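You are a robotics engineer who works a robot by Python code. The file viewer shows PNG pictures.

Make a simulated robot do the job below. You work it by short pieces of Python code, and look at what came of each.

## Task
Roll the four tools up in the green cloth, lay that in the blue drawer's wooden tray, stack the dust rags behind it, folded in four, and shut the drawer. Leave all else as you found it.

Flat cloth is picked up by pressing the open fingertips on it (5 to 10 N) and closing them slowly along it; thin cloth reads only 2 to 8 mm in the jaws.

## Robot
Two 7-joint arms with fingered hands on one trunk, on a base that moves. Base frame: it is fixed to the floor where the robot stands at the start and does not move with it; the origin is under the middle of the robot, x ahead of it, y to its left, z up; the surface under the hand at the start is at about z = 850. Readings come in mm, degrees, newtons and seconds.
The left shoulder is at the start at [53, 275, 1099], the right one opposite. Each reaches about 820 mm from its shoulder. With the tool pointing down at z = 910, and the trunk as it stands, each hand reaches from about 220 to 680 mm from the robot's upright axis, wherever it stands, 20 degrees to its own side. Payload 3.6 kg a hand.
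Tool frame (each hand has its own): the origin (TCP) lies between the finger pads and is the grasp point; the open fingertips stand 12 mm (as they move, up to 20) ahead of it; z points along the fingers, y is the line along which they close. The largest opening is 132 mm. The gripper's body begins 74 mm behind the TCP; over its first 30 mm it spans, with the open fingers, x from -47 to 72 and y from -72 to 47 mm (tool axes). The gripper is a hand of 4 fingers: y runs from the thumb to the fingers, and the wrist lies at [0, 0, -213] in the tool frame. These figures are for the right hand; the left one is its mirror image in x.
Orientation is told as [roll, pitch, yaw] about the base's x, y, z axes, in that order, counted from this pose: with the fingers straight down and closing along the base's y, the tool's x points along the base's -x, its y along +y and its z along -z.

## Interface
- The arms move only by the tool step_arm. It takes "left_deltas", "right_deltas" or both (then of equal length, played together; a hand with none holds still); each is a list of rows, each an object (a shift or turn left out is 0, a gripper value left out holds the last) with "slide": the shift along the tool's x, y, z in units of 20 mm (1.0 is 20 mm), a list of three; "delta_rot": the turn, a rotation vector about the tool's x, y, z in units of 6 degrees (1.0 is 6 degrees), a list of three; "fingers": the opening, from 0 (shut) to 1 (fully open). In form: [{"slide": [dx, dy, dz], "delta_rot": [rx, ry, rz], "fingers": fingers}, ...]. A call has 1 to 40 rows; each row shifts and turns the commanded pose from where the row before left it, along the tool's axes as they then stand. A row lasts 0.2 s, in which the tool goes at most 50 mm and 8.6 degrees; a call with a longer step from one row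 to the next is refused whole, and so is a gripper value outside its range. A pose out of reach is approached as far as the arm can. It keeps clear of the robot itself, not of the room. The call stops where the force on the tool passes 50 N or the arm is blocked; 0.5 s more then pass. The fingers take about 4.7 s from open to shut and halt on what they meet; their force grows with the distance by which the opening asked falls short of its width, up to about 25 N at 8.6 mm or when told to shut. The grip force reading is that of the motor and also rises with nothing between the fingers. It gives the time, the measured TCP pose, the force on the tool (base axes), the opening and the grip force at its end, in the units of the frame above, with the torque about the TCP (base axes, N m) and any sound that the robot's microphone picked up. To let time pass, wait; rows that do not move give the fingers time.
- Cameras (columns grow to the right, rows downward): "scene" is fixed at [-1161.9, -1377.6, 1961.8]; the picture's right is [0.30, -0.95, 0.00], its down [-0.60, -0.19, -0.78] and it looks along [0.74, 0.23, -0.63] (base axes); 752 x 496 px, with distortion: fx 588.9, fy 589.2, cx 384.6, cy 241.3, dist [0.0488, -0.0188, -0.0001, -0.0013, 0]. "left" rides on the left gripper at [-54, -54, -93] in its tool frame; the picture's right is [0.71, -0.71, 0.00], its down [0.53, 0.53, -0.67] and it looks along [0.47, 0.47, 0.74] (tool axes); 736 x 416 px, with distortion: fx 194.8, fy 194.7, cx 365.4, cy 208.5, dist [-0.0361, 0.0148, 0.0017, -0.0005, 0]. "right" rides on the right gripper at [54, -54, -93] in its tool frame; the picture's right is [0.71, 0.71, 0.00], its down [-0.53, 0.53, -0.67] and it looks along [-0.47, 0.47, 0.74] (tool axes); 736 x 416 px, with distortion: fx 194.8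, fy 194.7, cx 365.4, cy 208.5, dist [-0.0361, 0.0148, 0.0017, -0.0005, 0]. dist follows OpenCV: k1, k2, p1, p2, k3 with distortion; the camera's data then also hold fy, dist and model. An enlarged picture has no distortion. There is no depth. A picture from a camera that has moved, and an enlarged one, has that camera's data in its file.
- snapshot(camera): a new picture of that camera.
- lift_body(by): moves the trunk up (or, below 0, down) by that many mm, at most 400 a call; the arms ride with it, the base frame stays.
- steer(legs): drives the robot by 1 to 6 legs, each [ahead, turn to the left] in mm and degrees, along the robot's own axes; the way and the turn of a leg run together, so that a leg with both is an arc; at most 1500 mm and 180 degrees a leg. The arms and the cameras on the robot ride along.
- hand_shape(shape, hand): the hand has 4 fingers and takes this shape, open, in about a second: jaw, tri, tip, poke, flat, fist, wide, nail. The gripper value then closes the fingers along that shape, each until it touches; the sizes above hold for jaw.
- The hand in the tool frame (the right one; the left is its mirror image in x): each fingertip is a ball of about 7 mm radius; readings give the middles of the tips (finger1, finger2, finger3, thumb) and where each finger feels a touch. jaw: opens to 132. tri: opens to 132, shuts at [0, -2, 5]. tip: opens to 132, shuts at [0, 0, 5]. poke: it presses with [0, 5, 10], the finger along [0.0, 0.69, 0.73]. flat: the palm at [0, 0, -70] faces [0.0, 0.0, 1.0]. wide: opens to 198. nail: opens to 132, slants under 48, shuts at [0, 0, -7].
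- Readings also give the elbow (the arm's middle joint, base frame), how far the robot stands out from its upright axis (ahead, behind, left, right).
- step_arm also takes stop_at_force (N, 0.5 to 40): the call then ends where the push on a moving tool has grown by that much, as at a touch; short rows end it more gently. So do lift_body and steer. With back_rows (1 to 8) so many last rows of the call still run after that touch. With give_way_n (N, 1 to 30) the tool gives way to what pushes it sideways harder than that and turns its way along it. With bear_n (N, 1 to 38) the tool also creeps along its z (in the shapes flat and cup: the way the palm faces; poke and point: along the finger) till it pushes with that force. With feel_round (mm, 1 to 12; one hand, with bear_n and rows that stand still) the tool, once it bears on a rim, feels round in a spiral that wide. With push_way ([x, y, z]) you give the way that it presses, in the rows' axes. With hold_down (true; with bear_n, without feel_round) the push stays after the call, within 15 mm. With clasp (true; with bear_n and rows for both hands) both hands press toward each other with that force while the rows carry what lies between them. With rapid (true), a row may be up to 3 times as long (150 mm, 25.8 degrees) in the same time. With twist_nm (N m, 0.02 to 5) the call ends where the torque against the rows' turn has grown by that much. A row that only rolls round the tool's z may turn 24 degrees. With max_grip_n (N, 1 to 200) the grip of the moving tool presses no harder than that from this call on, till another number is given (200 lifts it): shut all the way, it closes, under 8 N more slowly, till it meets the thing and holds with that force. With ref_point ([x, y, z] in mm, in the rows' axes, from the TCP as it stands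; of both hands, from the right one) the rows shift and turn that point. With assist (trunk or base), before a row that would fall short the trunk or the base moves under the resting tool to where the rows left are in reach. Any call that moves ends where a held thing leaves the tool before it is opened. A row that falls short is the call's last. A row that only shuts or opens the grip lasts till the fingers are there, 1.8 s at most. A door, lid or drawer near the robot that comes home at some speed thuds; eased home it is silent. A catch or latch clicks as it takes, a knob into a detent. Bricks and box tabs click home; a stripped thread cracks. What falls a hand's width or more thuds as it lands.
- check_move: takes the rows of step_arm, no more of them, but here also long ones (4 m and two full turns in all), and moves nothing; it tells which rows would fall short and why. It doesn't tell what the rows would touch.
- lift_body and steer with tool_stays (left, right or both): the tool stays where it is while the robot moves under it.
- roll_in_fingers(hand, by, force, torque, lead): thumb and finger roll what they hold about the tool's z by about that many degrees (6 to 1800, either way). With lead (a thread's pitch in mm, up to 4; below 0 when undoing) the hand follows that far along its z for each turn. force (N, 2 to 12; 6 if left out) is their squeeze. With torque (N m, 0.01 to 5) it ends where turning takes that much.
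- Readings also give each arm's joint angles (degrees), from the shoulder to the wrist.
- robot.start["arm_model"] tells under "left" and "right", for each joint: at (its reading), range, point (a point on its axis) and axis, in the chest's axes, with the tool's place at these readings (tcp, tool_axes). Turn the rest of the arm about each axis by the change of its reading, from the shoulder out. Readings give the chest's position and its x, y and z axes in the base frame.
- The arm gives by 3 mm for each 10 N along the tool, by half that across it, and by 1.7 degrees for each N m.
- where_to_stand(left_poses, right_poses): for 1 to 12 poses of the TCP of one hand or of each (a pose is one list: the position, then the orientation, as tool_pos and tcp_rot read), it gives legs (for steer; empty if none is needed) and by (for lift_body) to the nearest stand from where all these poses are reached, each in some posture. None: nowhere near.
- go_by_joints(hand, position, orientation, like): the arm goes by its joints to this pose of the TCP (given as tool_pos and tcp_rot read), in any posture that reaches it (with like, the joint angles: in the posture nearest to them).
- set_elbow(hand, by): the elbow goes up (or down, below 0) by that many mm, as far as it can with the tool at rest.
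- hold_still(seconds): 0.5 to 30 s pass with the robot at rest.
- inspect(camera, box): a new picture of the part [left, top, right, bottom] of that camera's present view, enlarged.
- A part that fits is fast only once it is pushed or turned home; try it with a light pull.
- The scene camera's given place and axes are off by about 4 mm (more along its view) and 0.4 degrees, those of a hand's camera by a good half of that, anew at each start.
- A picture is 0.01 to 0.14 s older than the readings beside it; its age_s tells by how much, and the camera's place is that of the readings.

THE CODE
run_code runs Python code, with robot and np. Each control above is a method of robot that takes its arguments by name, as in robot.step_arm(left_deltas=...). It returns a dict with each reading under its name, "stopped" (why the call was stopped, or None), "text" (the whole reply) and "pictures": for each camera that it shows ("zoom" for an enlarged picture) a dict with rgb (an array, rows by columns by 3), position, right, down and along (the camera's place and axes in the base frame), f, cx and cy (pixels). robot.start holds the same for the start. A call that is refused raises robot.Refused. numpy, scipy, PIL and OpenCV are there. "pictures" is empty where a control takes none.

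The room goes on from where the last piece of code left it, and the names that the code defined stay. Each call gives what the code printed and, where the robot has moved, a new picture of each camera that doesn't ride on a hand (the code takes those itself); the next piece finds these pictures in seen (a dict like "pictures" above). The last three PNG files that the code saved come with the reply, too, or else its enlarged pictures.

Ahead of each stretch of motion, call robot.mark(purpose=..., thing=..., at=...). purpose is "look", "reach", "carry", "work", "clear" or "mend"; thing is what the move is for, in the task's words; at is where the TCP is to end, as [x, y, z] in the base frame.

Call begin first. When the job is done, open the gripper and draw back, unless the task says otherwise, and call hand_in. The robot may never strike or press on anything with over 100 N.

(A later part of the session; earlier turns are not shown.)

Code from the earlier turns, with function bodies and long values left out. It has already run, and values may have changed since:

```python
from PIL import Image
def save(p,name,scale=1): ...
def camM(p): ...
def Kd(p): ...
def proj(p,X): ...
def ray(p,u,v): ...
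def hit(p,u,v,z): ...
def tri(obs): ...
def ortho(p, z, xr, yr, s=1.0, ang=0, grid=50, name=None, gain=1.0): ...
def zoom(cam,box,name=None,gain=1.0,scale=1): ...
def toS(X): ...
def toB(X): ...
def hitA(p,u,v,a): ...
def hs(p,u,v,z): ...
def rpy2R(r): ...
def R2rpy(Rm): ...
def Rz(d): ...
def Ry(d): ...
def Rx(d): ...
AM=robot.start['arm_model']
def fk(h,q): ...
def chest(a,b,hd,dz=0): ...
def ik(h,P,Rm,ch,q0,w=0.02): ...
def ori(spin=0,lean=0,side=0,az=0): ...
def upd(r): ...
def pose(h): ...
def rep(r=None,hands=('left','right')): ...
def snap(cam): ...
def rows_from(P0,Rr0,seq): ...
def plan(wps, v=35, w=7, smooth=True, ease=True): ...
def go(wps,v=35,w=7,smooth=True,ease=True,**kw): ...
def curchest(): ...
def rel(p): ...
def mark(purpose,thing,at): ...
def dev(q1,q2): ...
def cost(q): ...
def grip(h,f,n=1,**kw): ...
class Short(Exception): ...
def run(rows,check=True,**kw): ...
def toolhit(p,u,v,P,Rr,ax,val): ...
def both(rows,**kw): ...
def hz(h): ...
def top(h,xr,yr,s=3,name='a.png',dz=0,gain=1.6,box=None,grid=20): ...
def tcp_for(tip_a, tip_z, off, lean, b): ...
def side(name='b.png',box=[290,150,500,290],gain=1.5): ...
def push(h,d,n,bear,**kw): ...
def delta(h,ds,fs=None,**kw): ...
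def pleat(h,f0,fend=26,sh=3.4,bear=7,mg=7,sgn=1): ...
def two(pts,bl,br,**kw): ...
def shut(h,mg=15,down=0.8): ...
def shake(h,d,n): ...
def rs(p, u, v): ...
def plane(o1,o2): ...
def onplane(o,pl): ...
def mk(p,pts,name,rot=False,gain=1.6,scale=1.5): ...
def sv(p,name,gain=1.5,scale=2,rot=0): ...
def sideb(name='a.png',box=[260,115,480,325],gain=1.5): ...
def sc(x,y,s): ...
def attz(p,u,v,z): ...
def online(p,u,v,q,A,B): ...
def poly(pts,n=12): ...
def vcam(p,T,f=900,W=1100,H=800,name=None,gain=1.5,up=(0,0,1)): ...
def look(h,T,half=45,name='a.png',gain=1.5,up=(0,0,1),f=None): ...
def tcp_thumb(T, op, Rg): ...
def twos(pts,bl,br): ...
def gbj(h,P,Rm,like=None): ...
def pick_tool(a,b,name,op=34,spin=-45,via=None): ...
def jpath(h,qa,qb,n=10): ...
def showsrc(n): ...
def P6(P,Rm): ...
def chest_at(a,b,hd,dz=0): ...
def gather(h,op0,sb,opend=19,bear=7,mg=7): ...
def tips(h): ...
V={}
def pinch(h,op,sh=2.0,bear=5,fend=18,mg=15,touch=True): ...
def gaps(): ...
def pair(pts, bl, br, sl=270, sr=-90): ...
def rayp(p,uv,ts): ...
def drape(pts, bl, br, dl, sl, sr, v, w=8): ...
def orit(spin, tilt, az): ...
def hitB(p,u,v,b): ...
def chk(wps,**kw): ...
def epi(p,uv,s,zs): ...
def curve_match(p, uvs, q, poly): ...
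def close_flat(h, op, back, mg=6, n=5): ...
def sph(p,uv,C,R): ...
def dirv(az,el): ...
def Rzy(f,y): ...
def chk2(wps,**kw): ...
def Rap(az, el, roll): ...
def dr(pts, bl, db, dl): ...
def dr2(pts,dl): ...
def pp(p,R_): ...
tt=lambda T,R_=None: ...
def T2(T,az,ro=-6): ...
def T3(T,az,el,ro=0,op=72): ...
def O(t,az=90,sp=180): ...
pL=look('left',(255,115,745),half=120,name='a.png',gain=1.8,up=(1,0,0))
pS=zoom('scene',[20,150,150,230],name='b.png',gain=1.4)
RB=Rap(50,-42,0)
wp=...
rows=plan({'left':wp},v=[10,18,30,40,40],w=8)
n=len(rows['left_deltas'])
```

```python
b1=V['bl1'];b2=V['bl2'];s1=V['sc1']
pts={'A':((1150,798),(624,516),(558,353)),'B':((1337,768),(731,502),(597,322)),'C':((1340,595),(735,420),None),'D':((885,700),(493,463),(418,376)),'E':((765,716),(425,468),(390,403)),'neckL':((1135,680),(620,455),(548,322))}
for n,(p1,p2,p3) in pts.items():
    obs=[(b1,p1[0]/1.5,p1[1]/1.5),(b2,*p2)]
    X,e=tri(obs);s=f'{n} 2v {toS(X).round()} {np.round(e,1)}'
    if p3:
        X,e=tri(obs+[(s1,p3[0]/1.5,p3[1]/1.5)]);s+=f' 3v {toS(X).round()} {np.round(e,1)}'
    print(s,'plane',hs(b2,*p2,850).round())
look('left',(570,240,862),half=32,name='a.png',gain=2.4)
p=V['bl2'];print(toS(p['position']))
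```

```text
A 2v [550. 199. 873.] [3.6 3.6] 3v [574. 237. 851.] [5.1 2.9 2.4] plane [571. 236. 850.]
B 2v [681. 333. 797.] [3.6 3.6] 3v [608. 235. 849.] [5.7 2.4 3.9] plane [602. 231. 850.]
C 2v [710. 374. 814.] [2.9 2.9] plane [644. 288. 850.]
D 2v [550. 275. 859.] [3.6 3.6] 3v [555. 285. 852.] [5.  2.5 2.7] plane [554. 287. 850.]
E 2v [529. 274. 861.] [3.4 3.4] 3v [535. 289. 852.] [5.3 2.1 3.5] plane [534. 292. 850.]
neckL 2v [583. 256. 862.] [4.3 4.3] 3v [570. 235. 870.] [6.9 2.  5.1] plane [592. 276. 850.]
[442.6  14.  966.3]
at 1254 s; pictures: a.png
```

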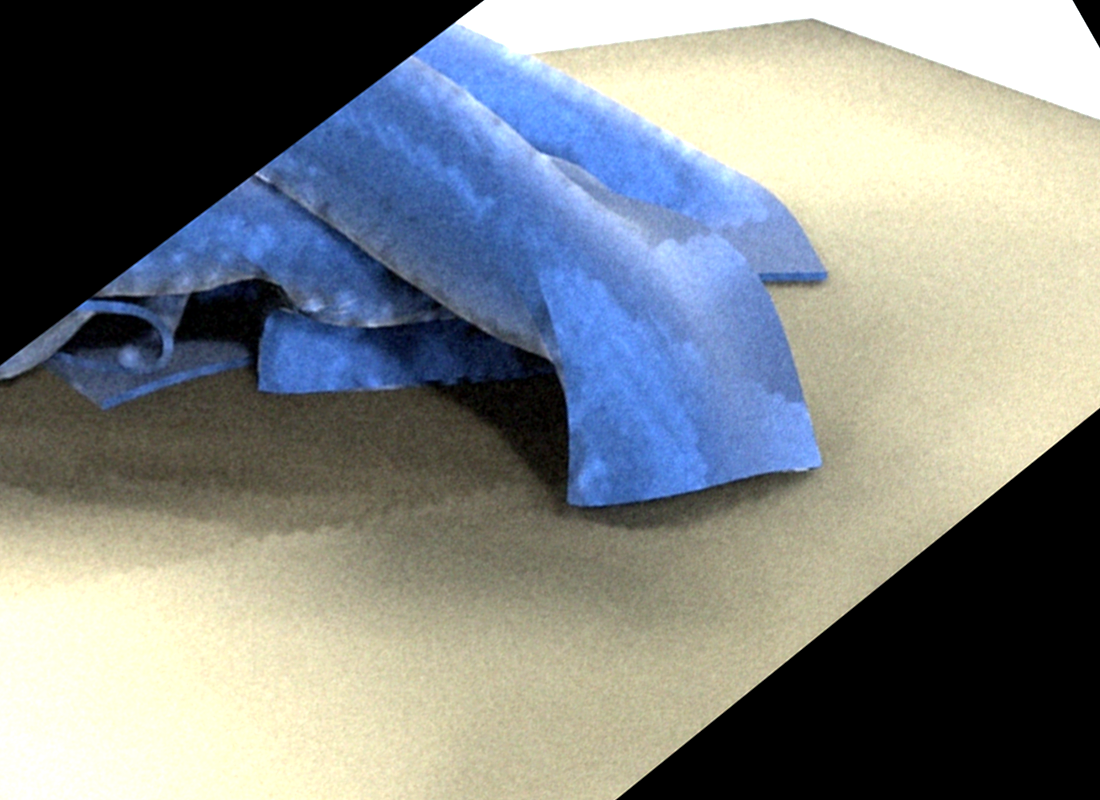

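```python
pts={'peak':((745,303),(425,263),(300,247)),'lobe curl':((812,660),(455,435),(392,368)),'left arch':((410,510),(245,356),None),'mid ridge':((900,625),(495,420),(420,345))}
for n,(p1,p2,p3) in pts.items():
    obs=[(b1,p1[0]/1.5,p1[1]/1.5),(b2,*p2)]
    if p3: obs+=[(s1,p3[0]/1.5,p3[1]/1.5)]
    X,e=tri(obs);print(n,toS(X).round(),np.round(e,1))
def TL(T,az,el,ro=0,op=30): R_=Rap(az,el,ro);return (tcp_thumb(T,op,R_),R_,op)
def sidef(w):
    P_,R_,_=w;return [(np.array(P_)+toS(R_@np.array([x,0,-10]))).round() for x in (96,-96)],'cam',(np.array(P_)+toS(R_@np.array([-54,-54,-93]))).round(),'knuckle',(np.array(P_)+toS(R_@np.array([0,-52,-38]))).round()
for w in [TL((535,232,872),25,-42),TL((580,250,858),22,-42),TL((580,250,858),22,-42,-10),TL((580,250,858),22,-42,10),TL((582,228,876),40,-42)]:
    print(np.round(w[0]),sidef(w),chk2({'left':[w]}))
```

```text
peak [542. 305. 914.] [5.9 5.1 1.2]
lobe curl [544. 288. 862.] [4.  1.8 2.3]
left arch [491. 323. 885.] [3.4 3.4]
mid ridge [554. 279. 868.] [5.5 2.3 3.5]
[546. 237. 891.] ([array([498., 321., 898.]), array([579., 147., 898.])], 'cam', array([473., 144., 913.]), 'knuckle', array([489., 210., 878.])) (6, 'every row is in reach')
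[591. 254. 877.] ([array([548., 341., 884.]), array([620., 163., 884.])], 'cam', array([514., 165., 899.]), 'knuckle', array([532., 231., 864.])) (7, 'every row is in reach')
[589. 258. 877.] ([array([537., 339., 871.]), array([628., 172., 896.])], 'cam', array([521., 163., 906.]), 'knuckle', array([535., 226., 864.])) (7, 'every row is in reach')
[592. 251. 877.] ([array([560., 340., 896.]), array([610., 156., 871.])], 'cam', array([506., 169., 893.]), 'knuckle', array([531., 236., 864.])) (7, 'every row is in reach')
[591. 236. 895.] ([array([524., 304., 902.]), array([647., 157., 902.])], 'cam', array([545., 127., 917.]), 'knuckle', array([543., 195., 882.])) (6, 'every row is in reach')
at 1254 s; pictures: scene
```

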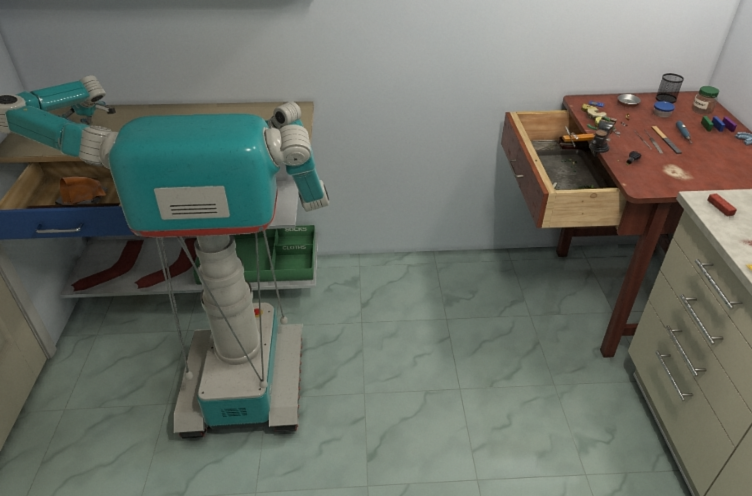

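```python
w=TL((535,230,870),24,-42,14)
r=go({'left':[((505,190,925),Rap(36,-42,7),30),w]},v=[25,15],w=6,stop_at_force=6)
rep(hands=('left',));tips('left')
V['bl3']=look('left',(578,245,862),half=48,name='a.png',gain=2.4)
```

```text
t 1260.1 stopped None
left [547.9 230.2 888.8] rpyS [ 47.1  10.3 -75.6] F [ 2.  -0.2  0.6] w 29.2 g 0.1 q [ 65  85 -75  76  64 -35  35] elb [ 122.  153. 1105.]
base [ -54.6 -411.6] 1.2 chest z 1072.4
left tips [[-96.2, -0.1, -8.5], [-0.4, 21.7, 5.0], [91.0, -0.4, -6.1], [0.5, -22.0, 6.3]] w 29.2 g 0.1 None
at 1260 s; pictures: scene, a.png
```

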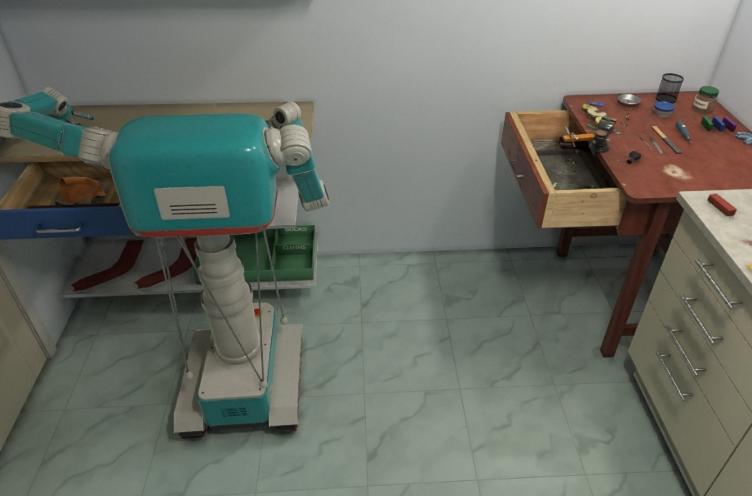

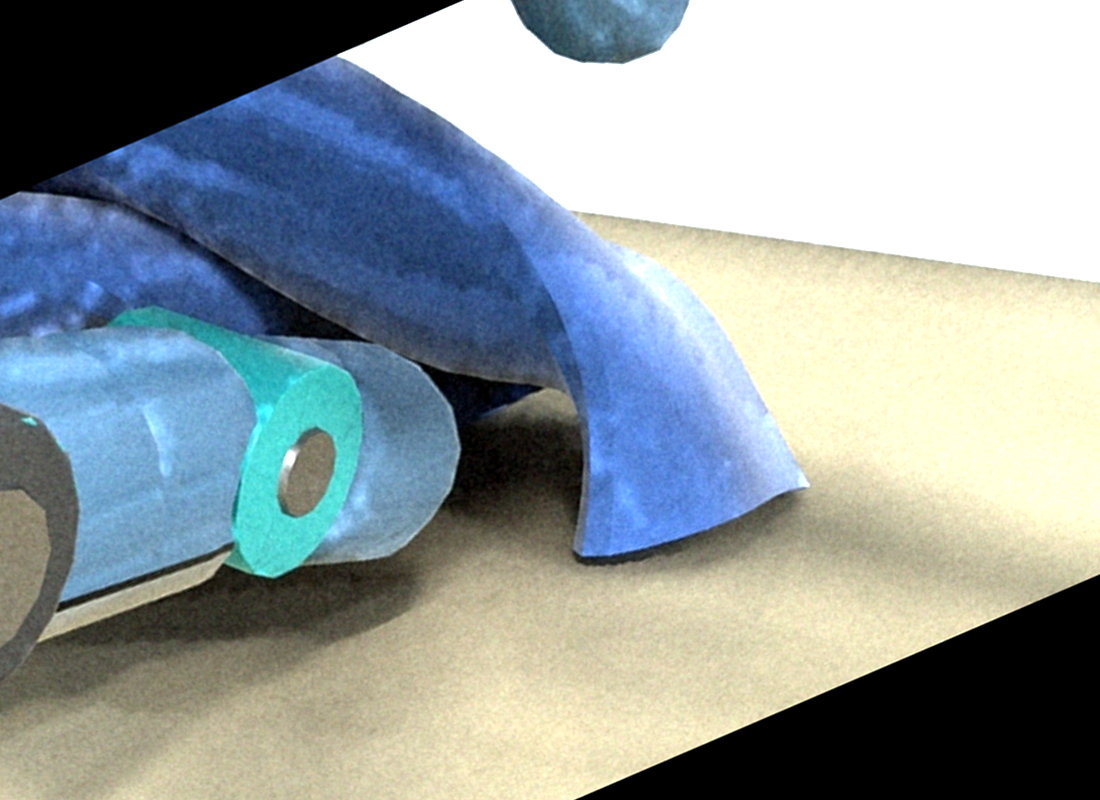

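```python
b3=V['bl3']
for n,(p2,p3) in {'A':((624,516),(580,556)),'B':((731,502),(808,487))}.items():
    X,e=tri([(b2,*p2),(b3,*p3)]);print(n,toS(X).round(1),np.round(e,1),hs(b3,*p3,850).round())
look('left',(570,236,860),half=16,name='a.png',gain=2.6)
look('left',(600,236,862),half=20,name='b.png',gain=2.4)
look('left',(560,280,870),half=90,name='c.png',gain=2.4)
```

```text
A [570.6 235.3 850.4] [0. 0.] [571. 236. 850.]
B [600.9 229.3 850.8] [0.3 0.3] [602. 230. 850.]
at 1260 s; pictures: a.png, b.png, c.png
```

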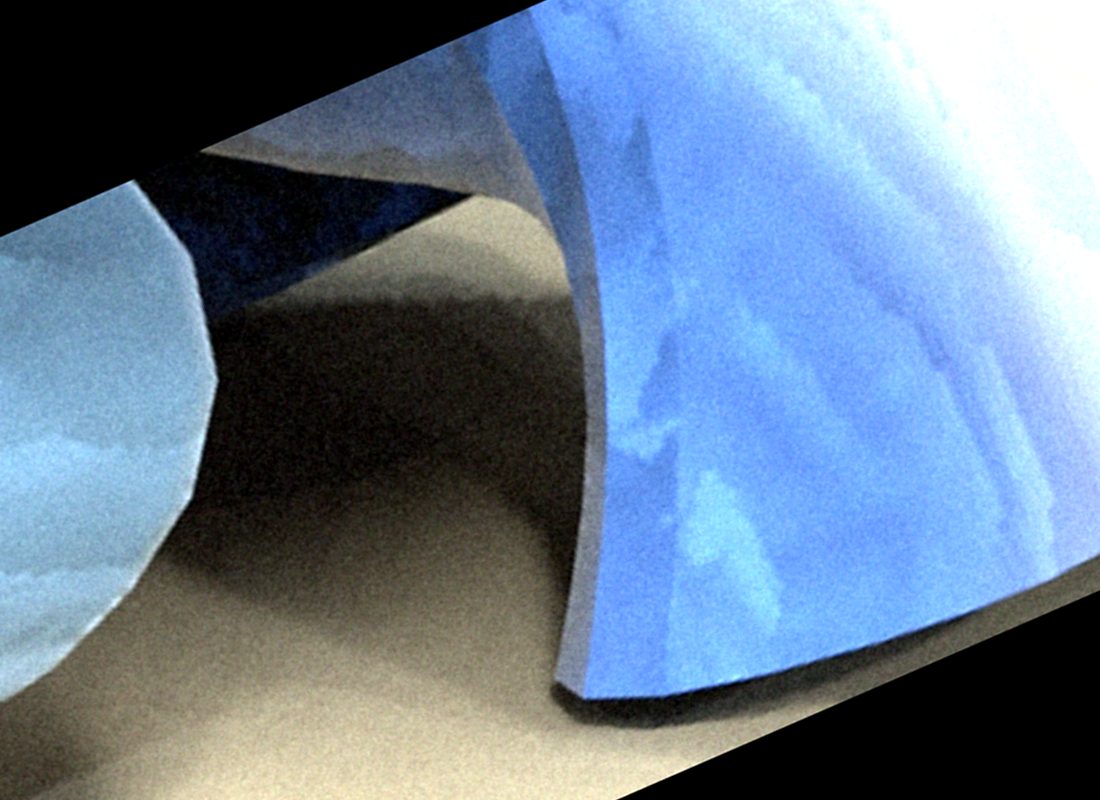

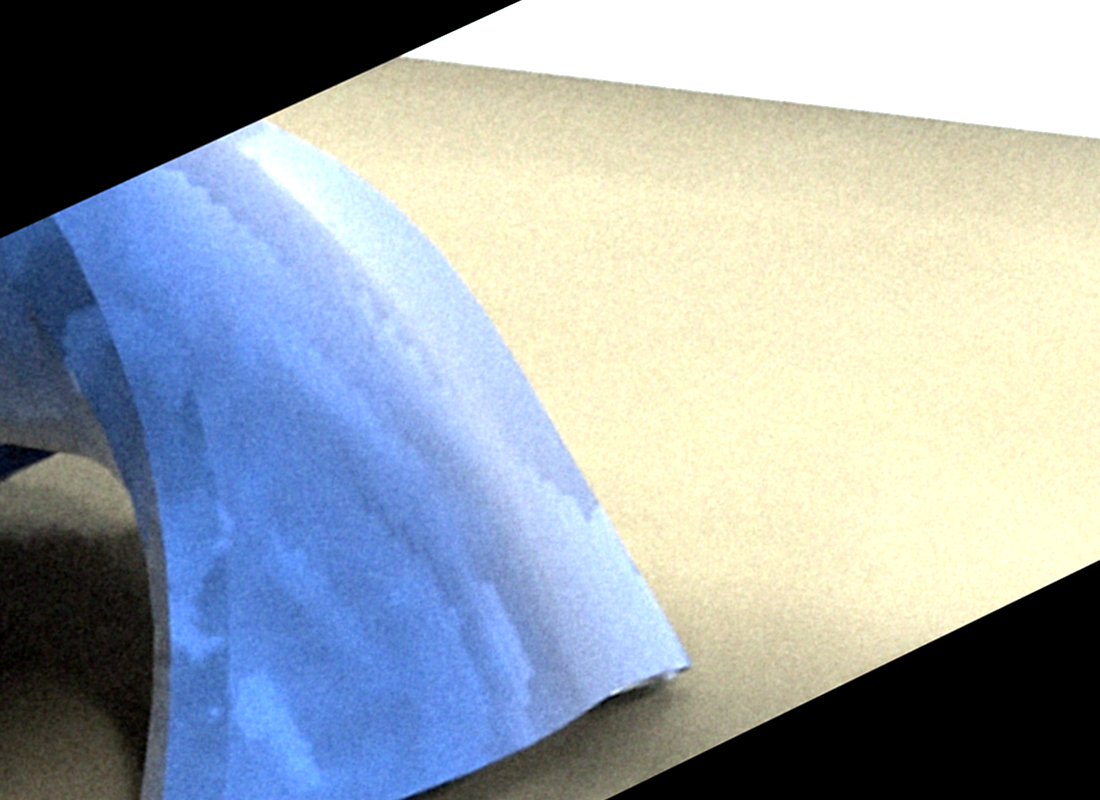

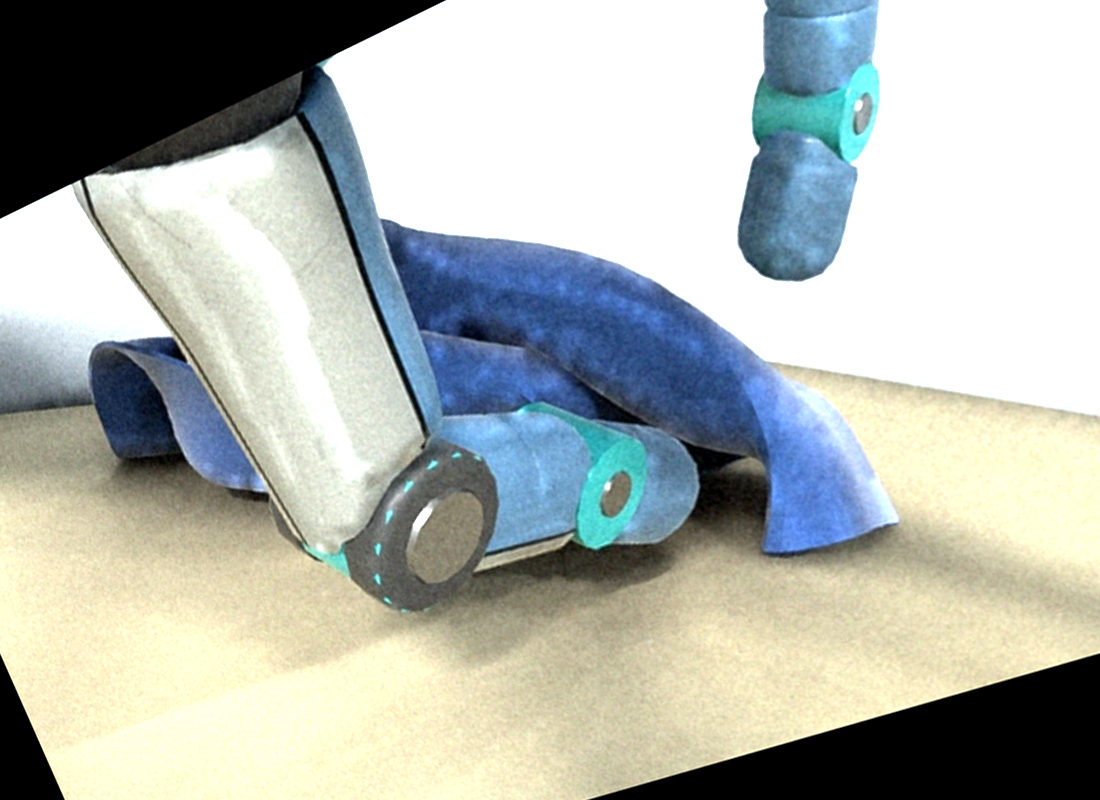

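```python
V['br1']=look('right',(595,250,865),half=12,name='a.png',gain=2.0)
im=np.clip(s1['rgb'].astype(float)*2.2,0,255).astype(np.uint8)[150:290,230:420]
Image.fromarray(im).resize((190*6,140*6),Image.BICUBIC).save('b.png')
im=np.clip(b1['rgb'].astype(float)*2.4,0,255).astype(np.uint8)[280:560,640:940]
Image.fromarray(im).resize((1050,980),Image.BICUBIC).save('c.png')
print([k for k in V])
```

```text
['or1', 'bl1', 'sc1', 'gr1', 'gr2', 'g3', 'g4', 'h1', 'r', 'l', 's', 'r2', 'l2', 'r3', 'r4', 'r5', 'r6', 'r7', 'r8', 'l8', 'r9', 'l9', 'r10', 'l10', 'r11', 'l11', 'r12', 'l12', 'r13', 'l13', 'r14', 'r15', 'l15', 'r16', 'l16', 'r17', 'l17', 'r18', 'l18', 'r19', 'l19', 'r19t', 'r20', 'l20', 'r21', 'l21', 'r22', 'l22', 'r23', 'l23', 'l24', 's24', 'l25', 's25', 'l26', 's26', 'l27', 's27', 'l28', 's28', 's29', 's30', 's31', 'l31', 's32', 'o2', 's33', 'o2z', 'o3', 's34', 'o4', 'o5', 'o6', 's35', 'o7', 'o7l', 'o8', 'o9', 'o9l', 's36', 'o10', 's37', 'o10l', 'o11', 'o11l', 'o12', 'o12l', 's38', 'o13', 's39', 'o14', 'o15', 's40', 'o16', 'o16l', 's41', 'o17', 's42', 'o18', 's43', 'o19', 'o19l', 's44', 'o20', 'o20l', 's45', 'o21', 'o21l', 'o22', 'o22l', 'o23', 'o23l', 'o24', 'o24l', 'o25l', 'o25v', 'o25', 's46', 'o26', 'o26l', 'o27', 'o27l', 'o28', 'o28l', 'o29', 'o29l', 'o30l', 'o30', 'o31l', 'o31', 'o32l', 'o32', 'o33', 'o33l', 'o34', 'o34l', 'o35', 'o35l', 'o36', 'o36l', 'o37a', 'o37', 'o37l', 'o38', 'o38l', 'o39', 'o39l', 'o40', 'o40l', 'o41', 'o41l', 'o42', 'o42l', 'o43', 'o43l', 'o44', 'o44l', 'bl2', 'sc2', 'bl3', 'br1']
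at 1260 s; pictures: a.png, b.png, c.png
```

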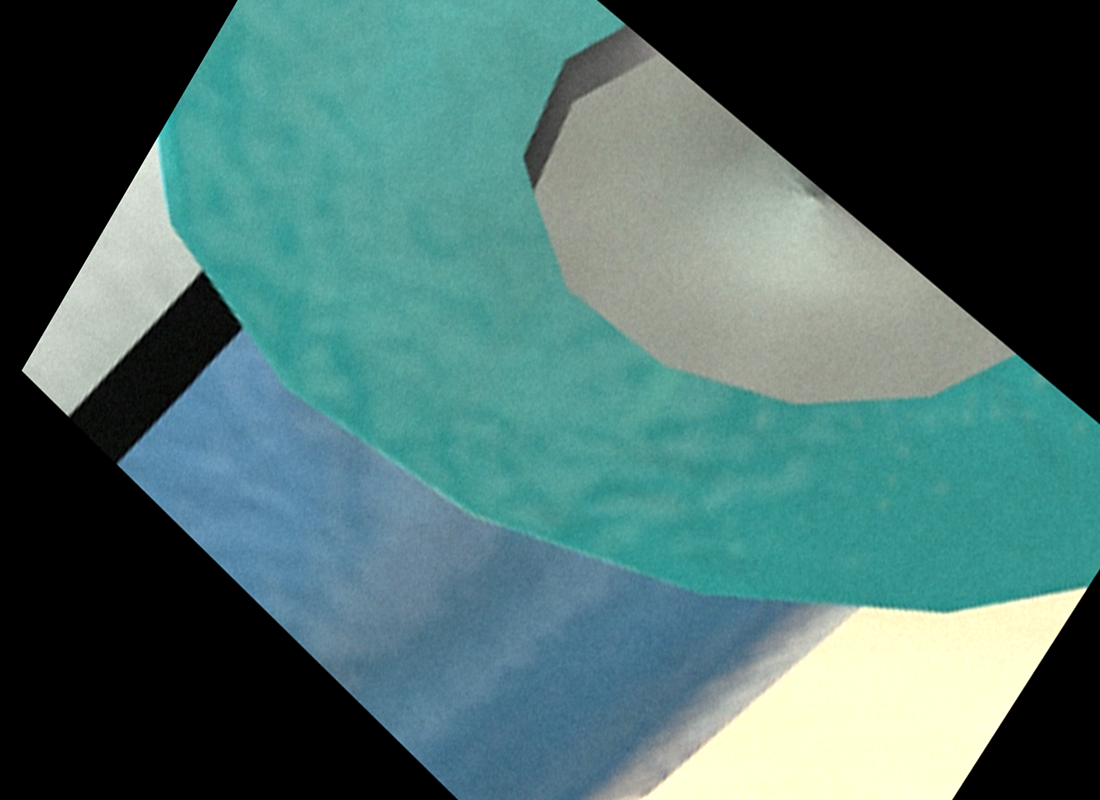

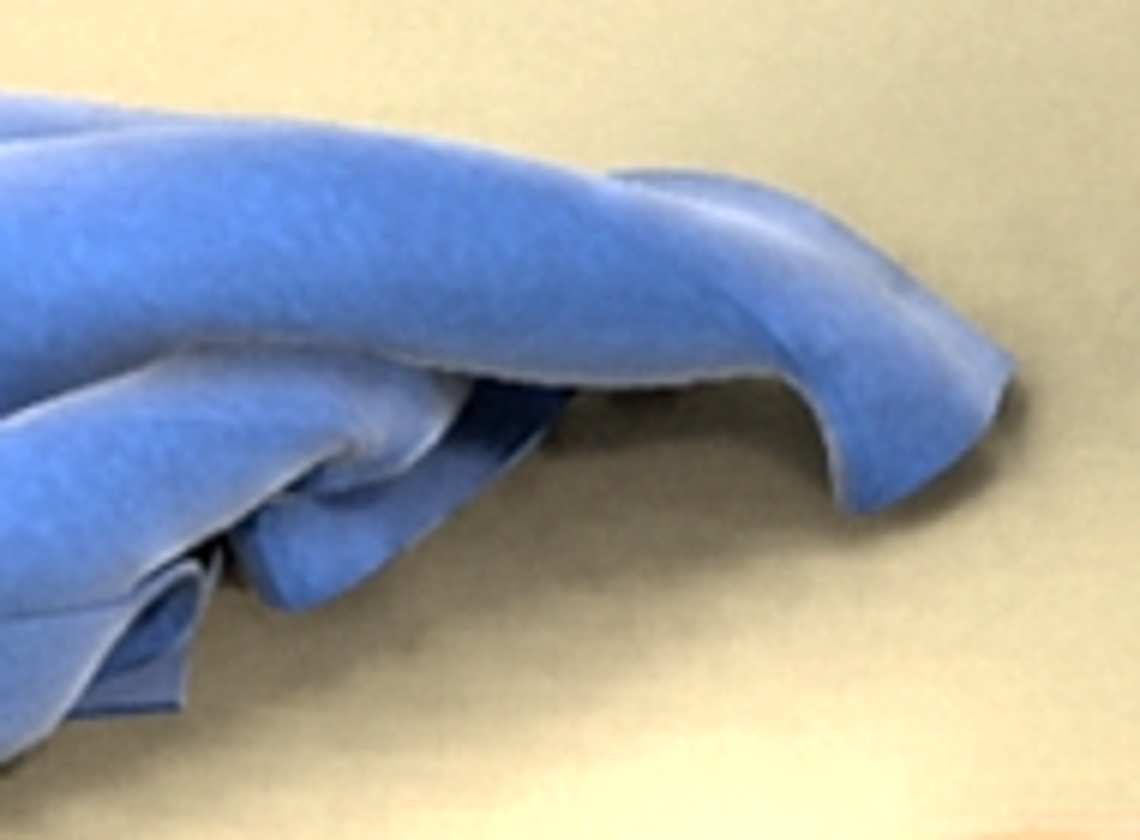

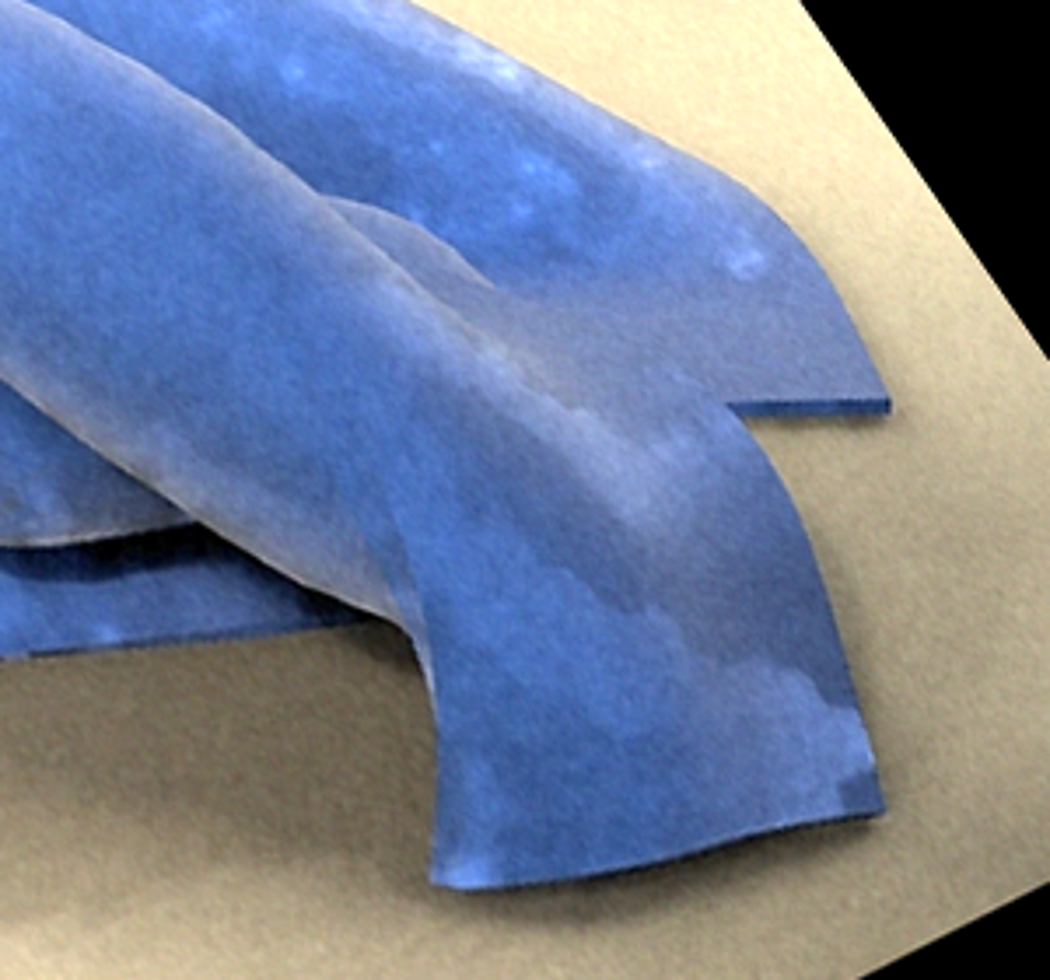

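```python
c3=look('left',(560,280,870),half=90,name='c.png',gain=2.4)
for n,(p1,p3) in {'F':((386,612),(118,457)),'archtop':((410,510),(118,344)),'archR':((480,585),(172,420)),'Fbottom2':((478,603),(180,455))}.items():
    X,e=tri([(b1,p1[0]/1.5,p1[1]/1.5),(c3,*p3)]);print(n,toS(X).round(),np.round(e,1),hs(c3,*p3,851).round(),hs(b1,p1[0]/1.5,p1[1]/1.5,851).round())
look('left',(505,365,868),half=22,name='a.png',gain=2.8)
im=np.clip(b1['rgb'].astype(float)*2.6,0,255).astype(np.uint8)[270:500,230:580]
Image.fromarray(im).resize((1225,805),Image.BICUBIC).save('b.png')
```

```text
F [498. 357. 855.] [3.4 3.4] [497. 362. 851.] [506. 372. 851.]
archtop [497. 339. 881.] [2.1 2.1] [538. 574. 851.] [529. 417. 851.]
archR [506. 336. 866.] [3.7 3.7] [517. 395. 851.] [526. 376. 851.]
Fbottom2 [511. 350. 856.] [4.8 4.8] [509. 355. 851.] [522. 368. 851.]
at 1260 s; pictures: c.png, a.png, b.png
```

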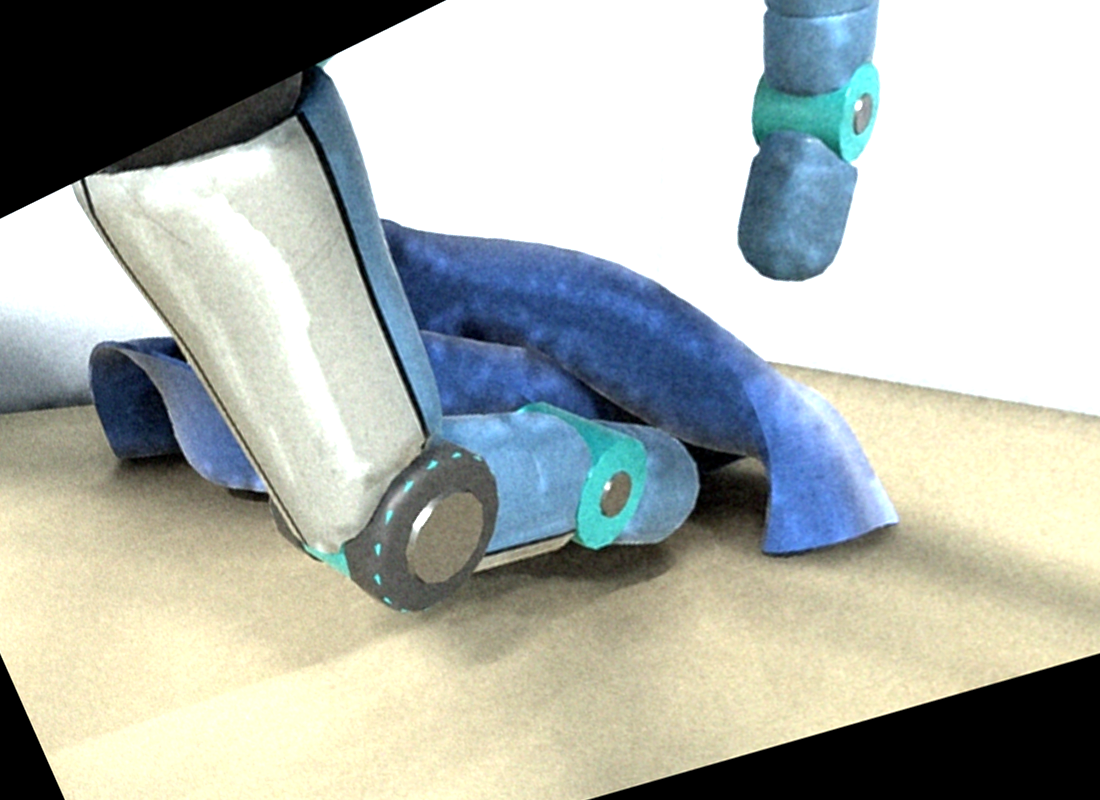

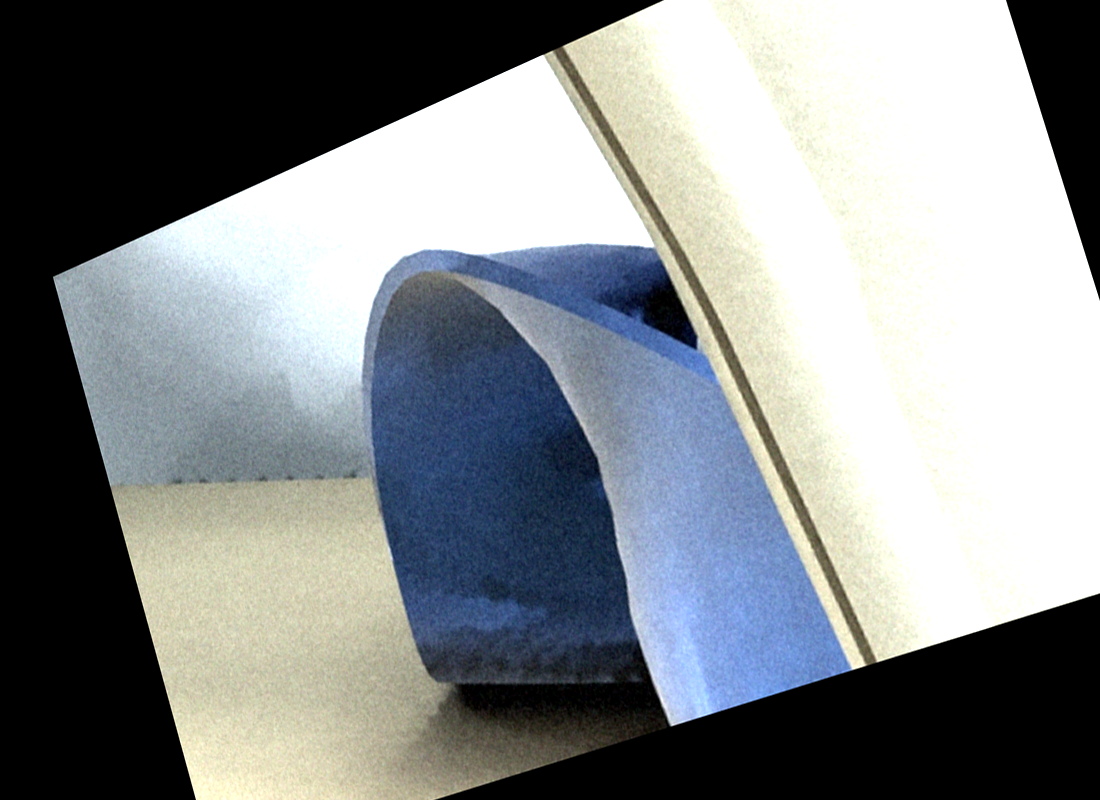

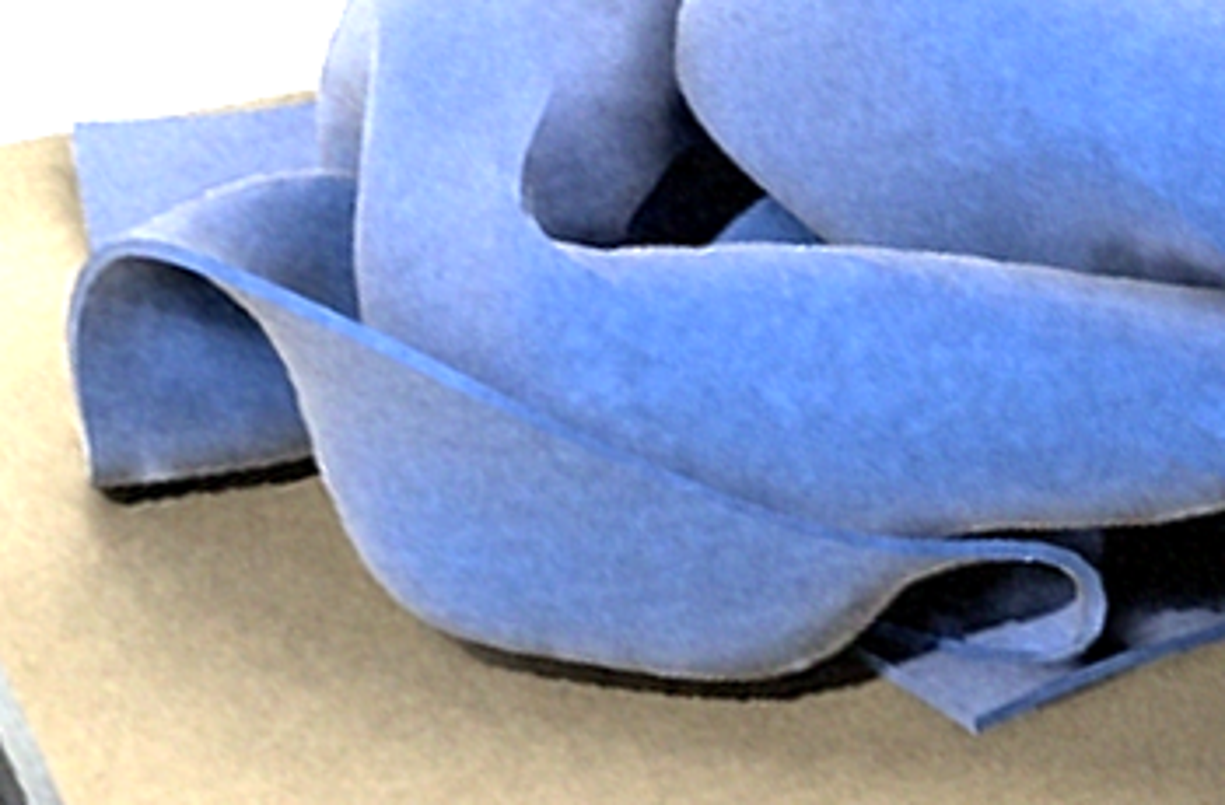

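```python
wp=[TL((556,243,860),24,-42,14,36),TL((584,254,859),24,-42,14,36)]
mark('reach','blue rag',wp[-1][0])
r=go({'left':wp},v=8,w=4,stop_at_force=4)
rep(hands=('left',));tips('left')
look('left',(590,250,865),half=60,name='a.png',gain=2.4)
```

```text
t 1262.9 stopped None
left [598.5 253.  879.7] rpyS [ 47.1  10.4 -75.6] F [ 1.9 -0.3  0.7] w 34.6 g 0.1 q [ 67  72 -73  53  77 -34  16] elb [ 176.  123. 1076.]
base [ -54.6 -411.6] 1.2 chest z 1072.4
left tips [[-96.2, -0.1, -8.5], [-1.0, 23.7, 5.1], [91.0, -0.4, -6.1], [0.2, -25.0, 5.6]] w 34.6 g 0.1 None
at 1263 s; pictures: scene, a.png
```

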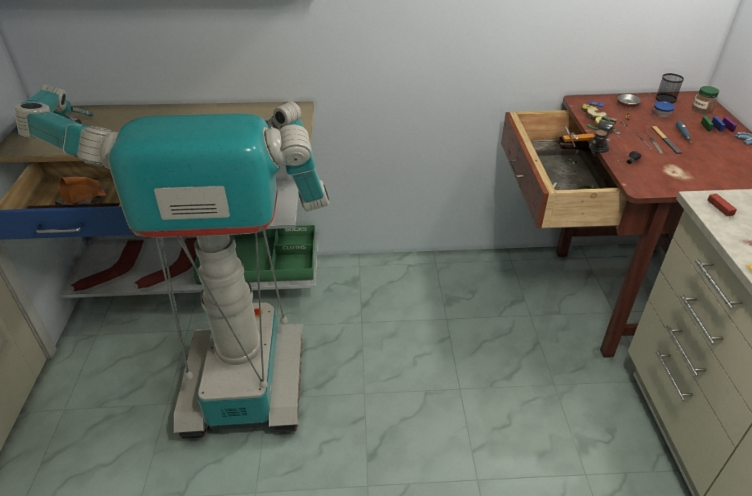

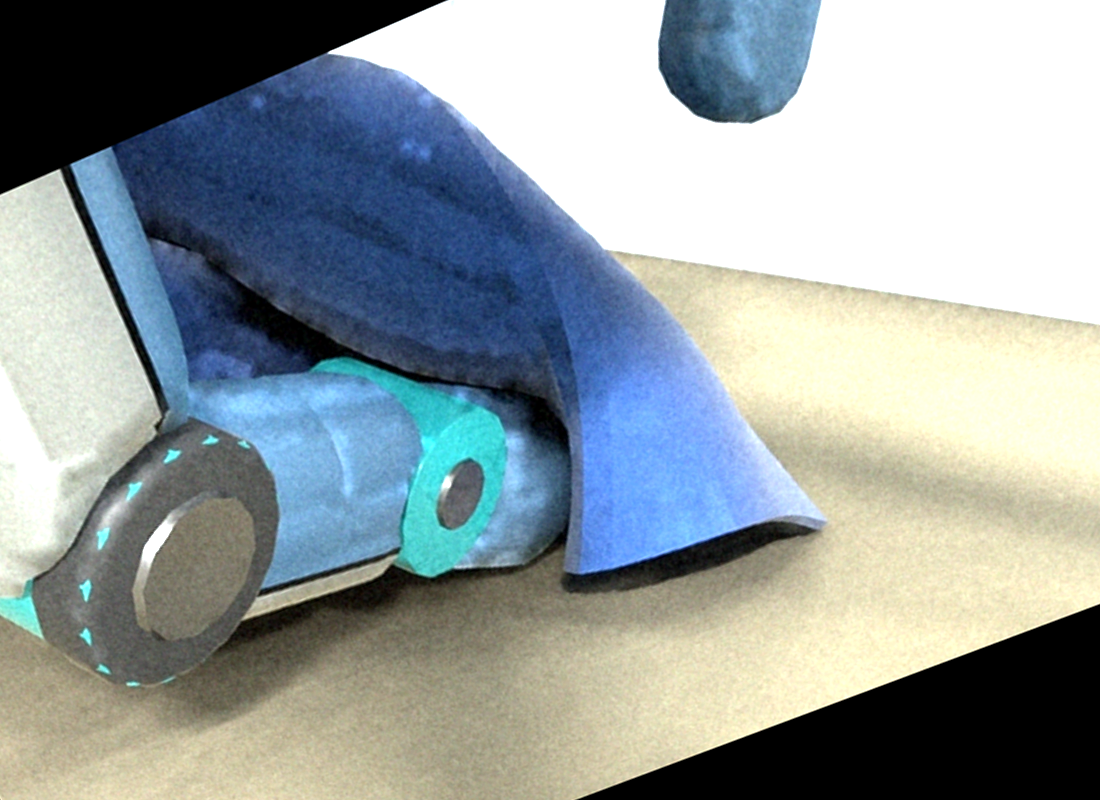

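```python
r=close_flat('left',36,(-3,-1,-4),mg=8)
rep(hands=('left',))
wp=[((585,245,905),Rap(20,-42,8),None),((480,205,925),Rap(-15,-42,0),None),((385,175,905),Rap(-45,-42,0),None)]
print(chk2({'left':wp},v=22,w=6))
look('left',(597,245,870),half=60,name='a.png',gain=2.4)
```

```text
left tips [[-95.1, -0.1, -8.5], [0.1, 8.0, 9.8], [91.0, -0.4, -6.1], [0.9, -6.1, 7.6]] w 0.0 g 2.7 None
t 1264.9 stopped None
left [595.3 252.2 875.5] rpyS [ 47.1  10.4 -75.6] F [ 2.  -0.2  1. ] w 0.0 g 2.7 q [ 68  73 -77  54  77 -32  18] elb [ 173.  124. 1080.]
base [ -54.6 -411.6] 1.2 chest z 1072.4
(13, 'every row is in reach')
at 1266 s; pictures: scene, a.png
```

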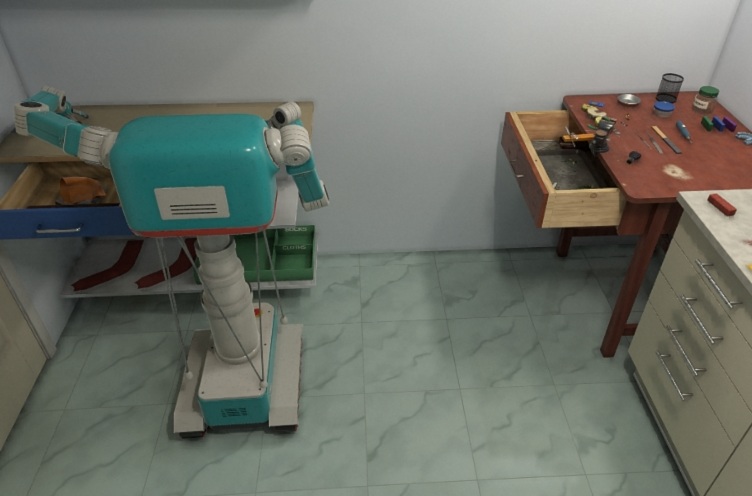

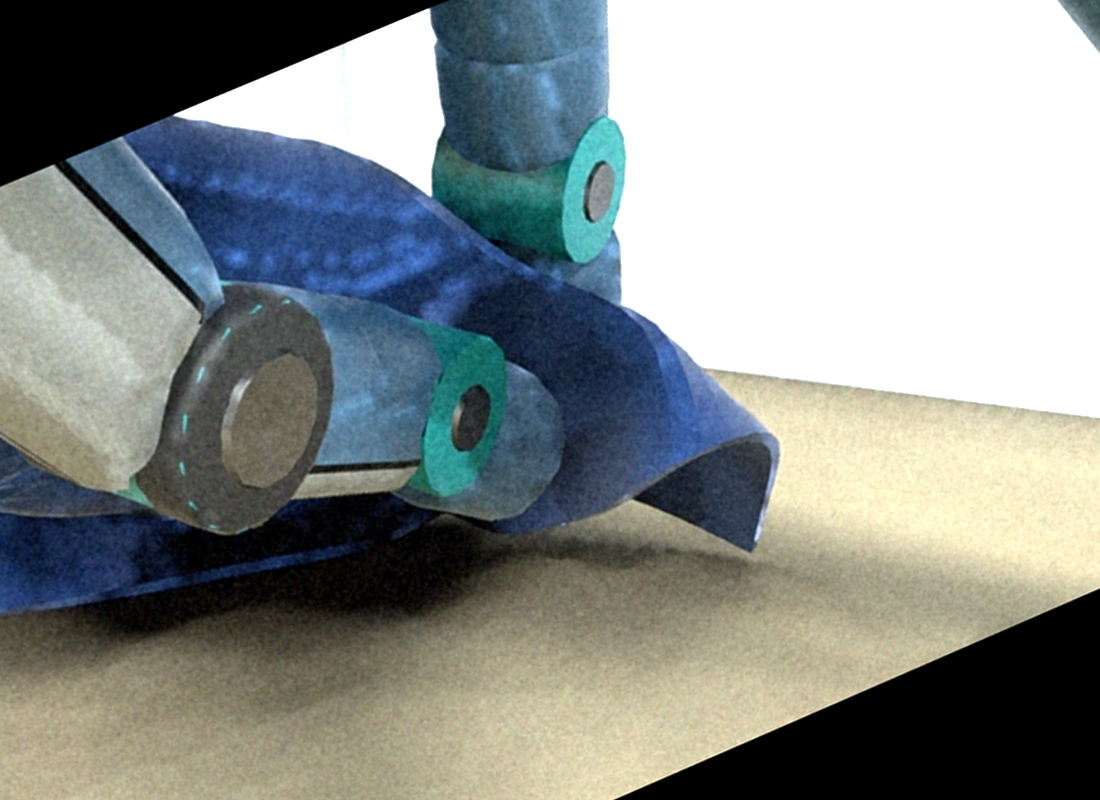

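```python
r=upd(robot.step_arm(left_deltas=[{'fingers':0},{}],max_grip_n=10));tips('left')
mark('carry','blue rag',(352,170,875))
r=go({'left':wp},v=22,w=6)
rep(hands=('left',));tips('left')
V['bl4']=look('left',(400,175,885),half=90,name='a.png',gain=2.2)
V['sc4']=zoom('scene',[0,90,150,190],name='b.png',gain=1.8,scale=1.5)
```

```text
left tips [[-74.9, 0.0, 3.6], [-0.1, 4.1, 8.7], [75.3, 0.4, 4.4], [-0.1, -6.7, 8.0]] w 0.0 g 10.0 None
t 1269.9 stopped None
left [385.5 174.5 905.7] rpyS [  48.2    0.1 -134.6] F [2.2 0.  0.8] w 0.0 g 10.4 q [ 30 104 -51  77 163 -56 -88] elb [  19.  177. 1138.]
base [ -54.6 -411.6] 1.2 chest z 1071.7
left tips [[-74.9, 0.0, 3.6], [0.4, 5.2, 8.9], [75.3, 0.4, 4.4], [-0.1, -6.7, 8.0]] w 0.0 g 10.4 None
at 1272 s; pictures: scene, a.png, b.png
```

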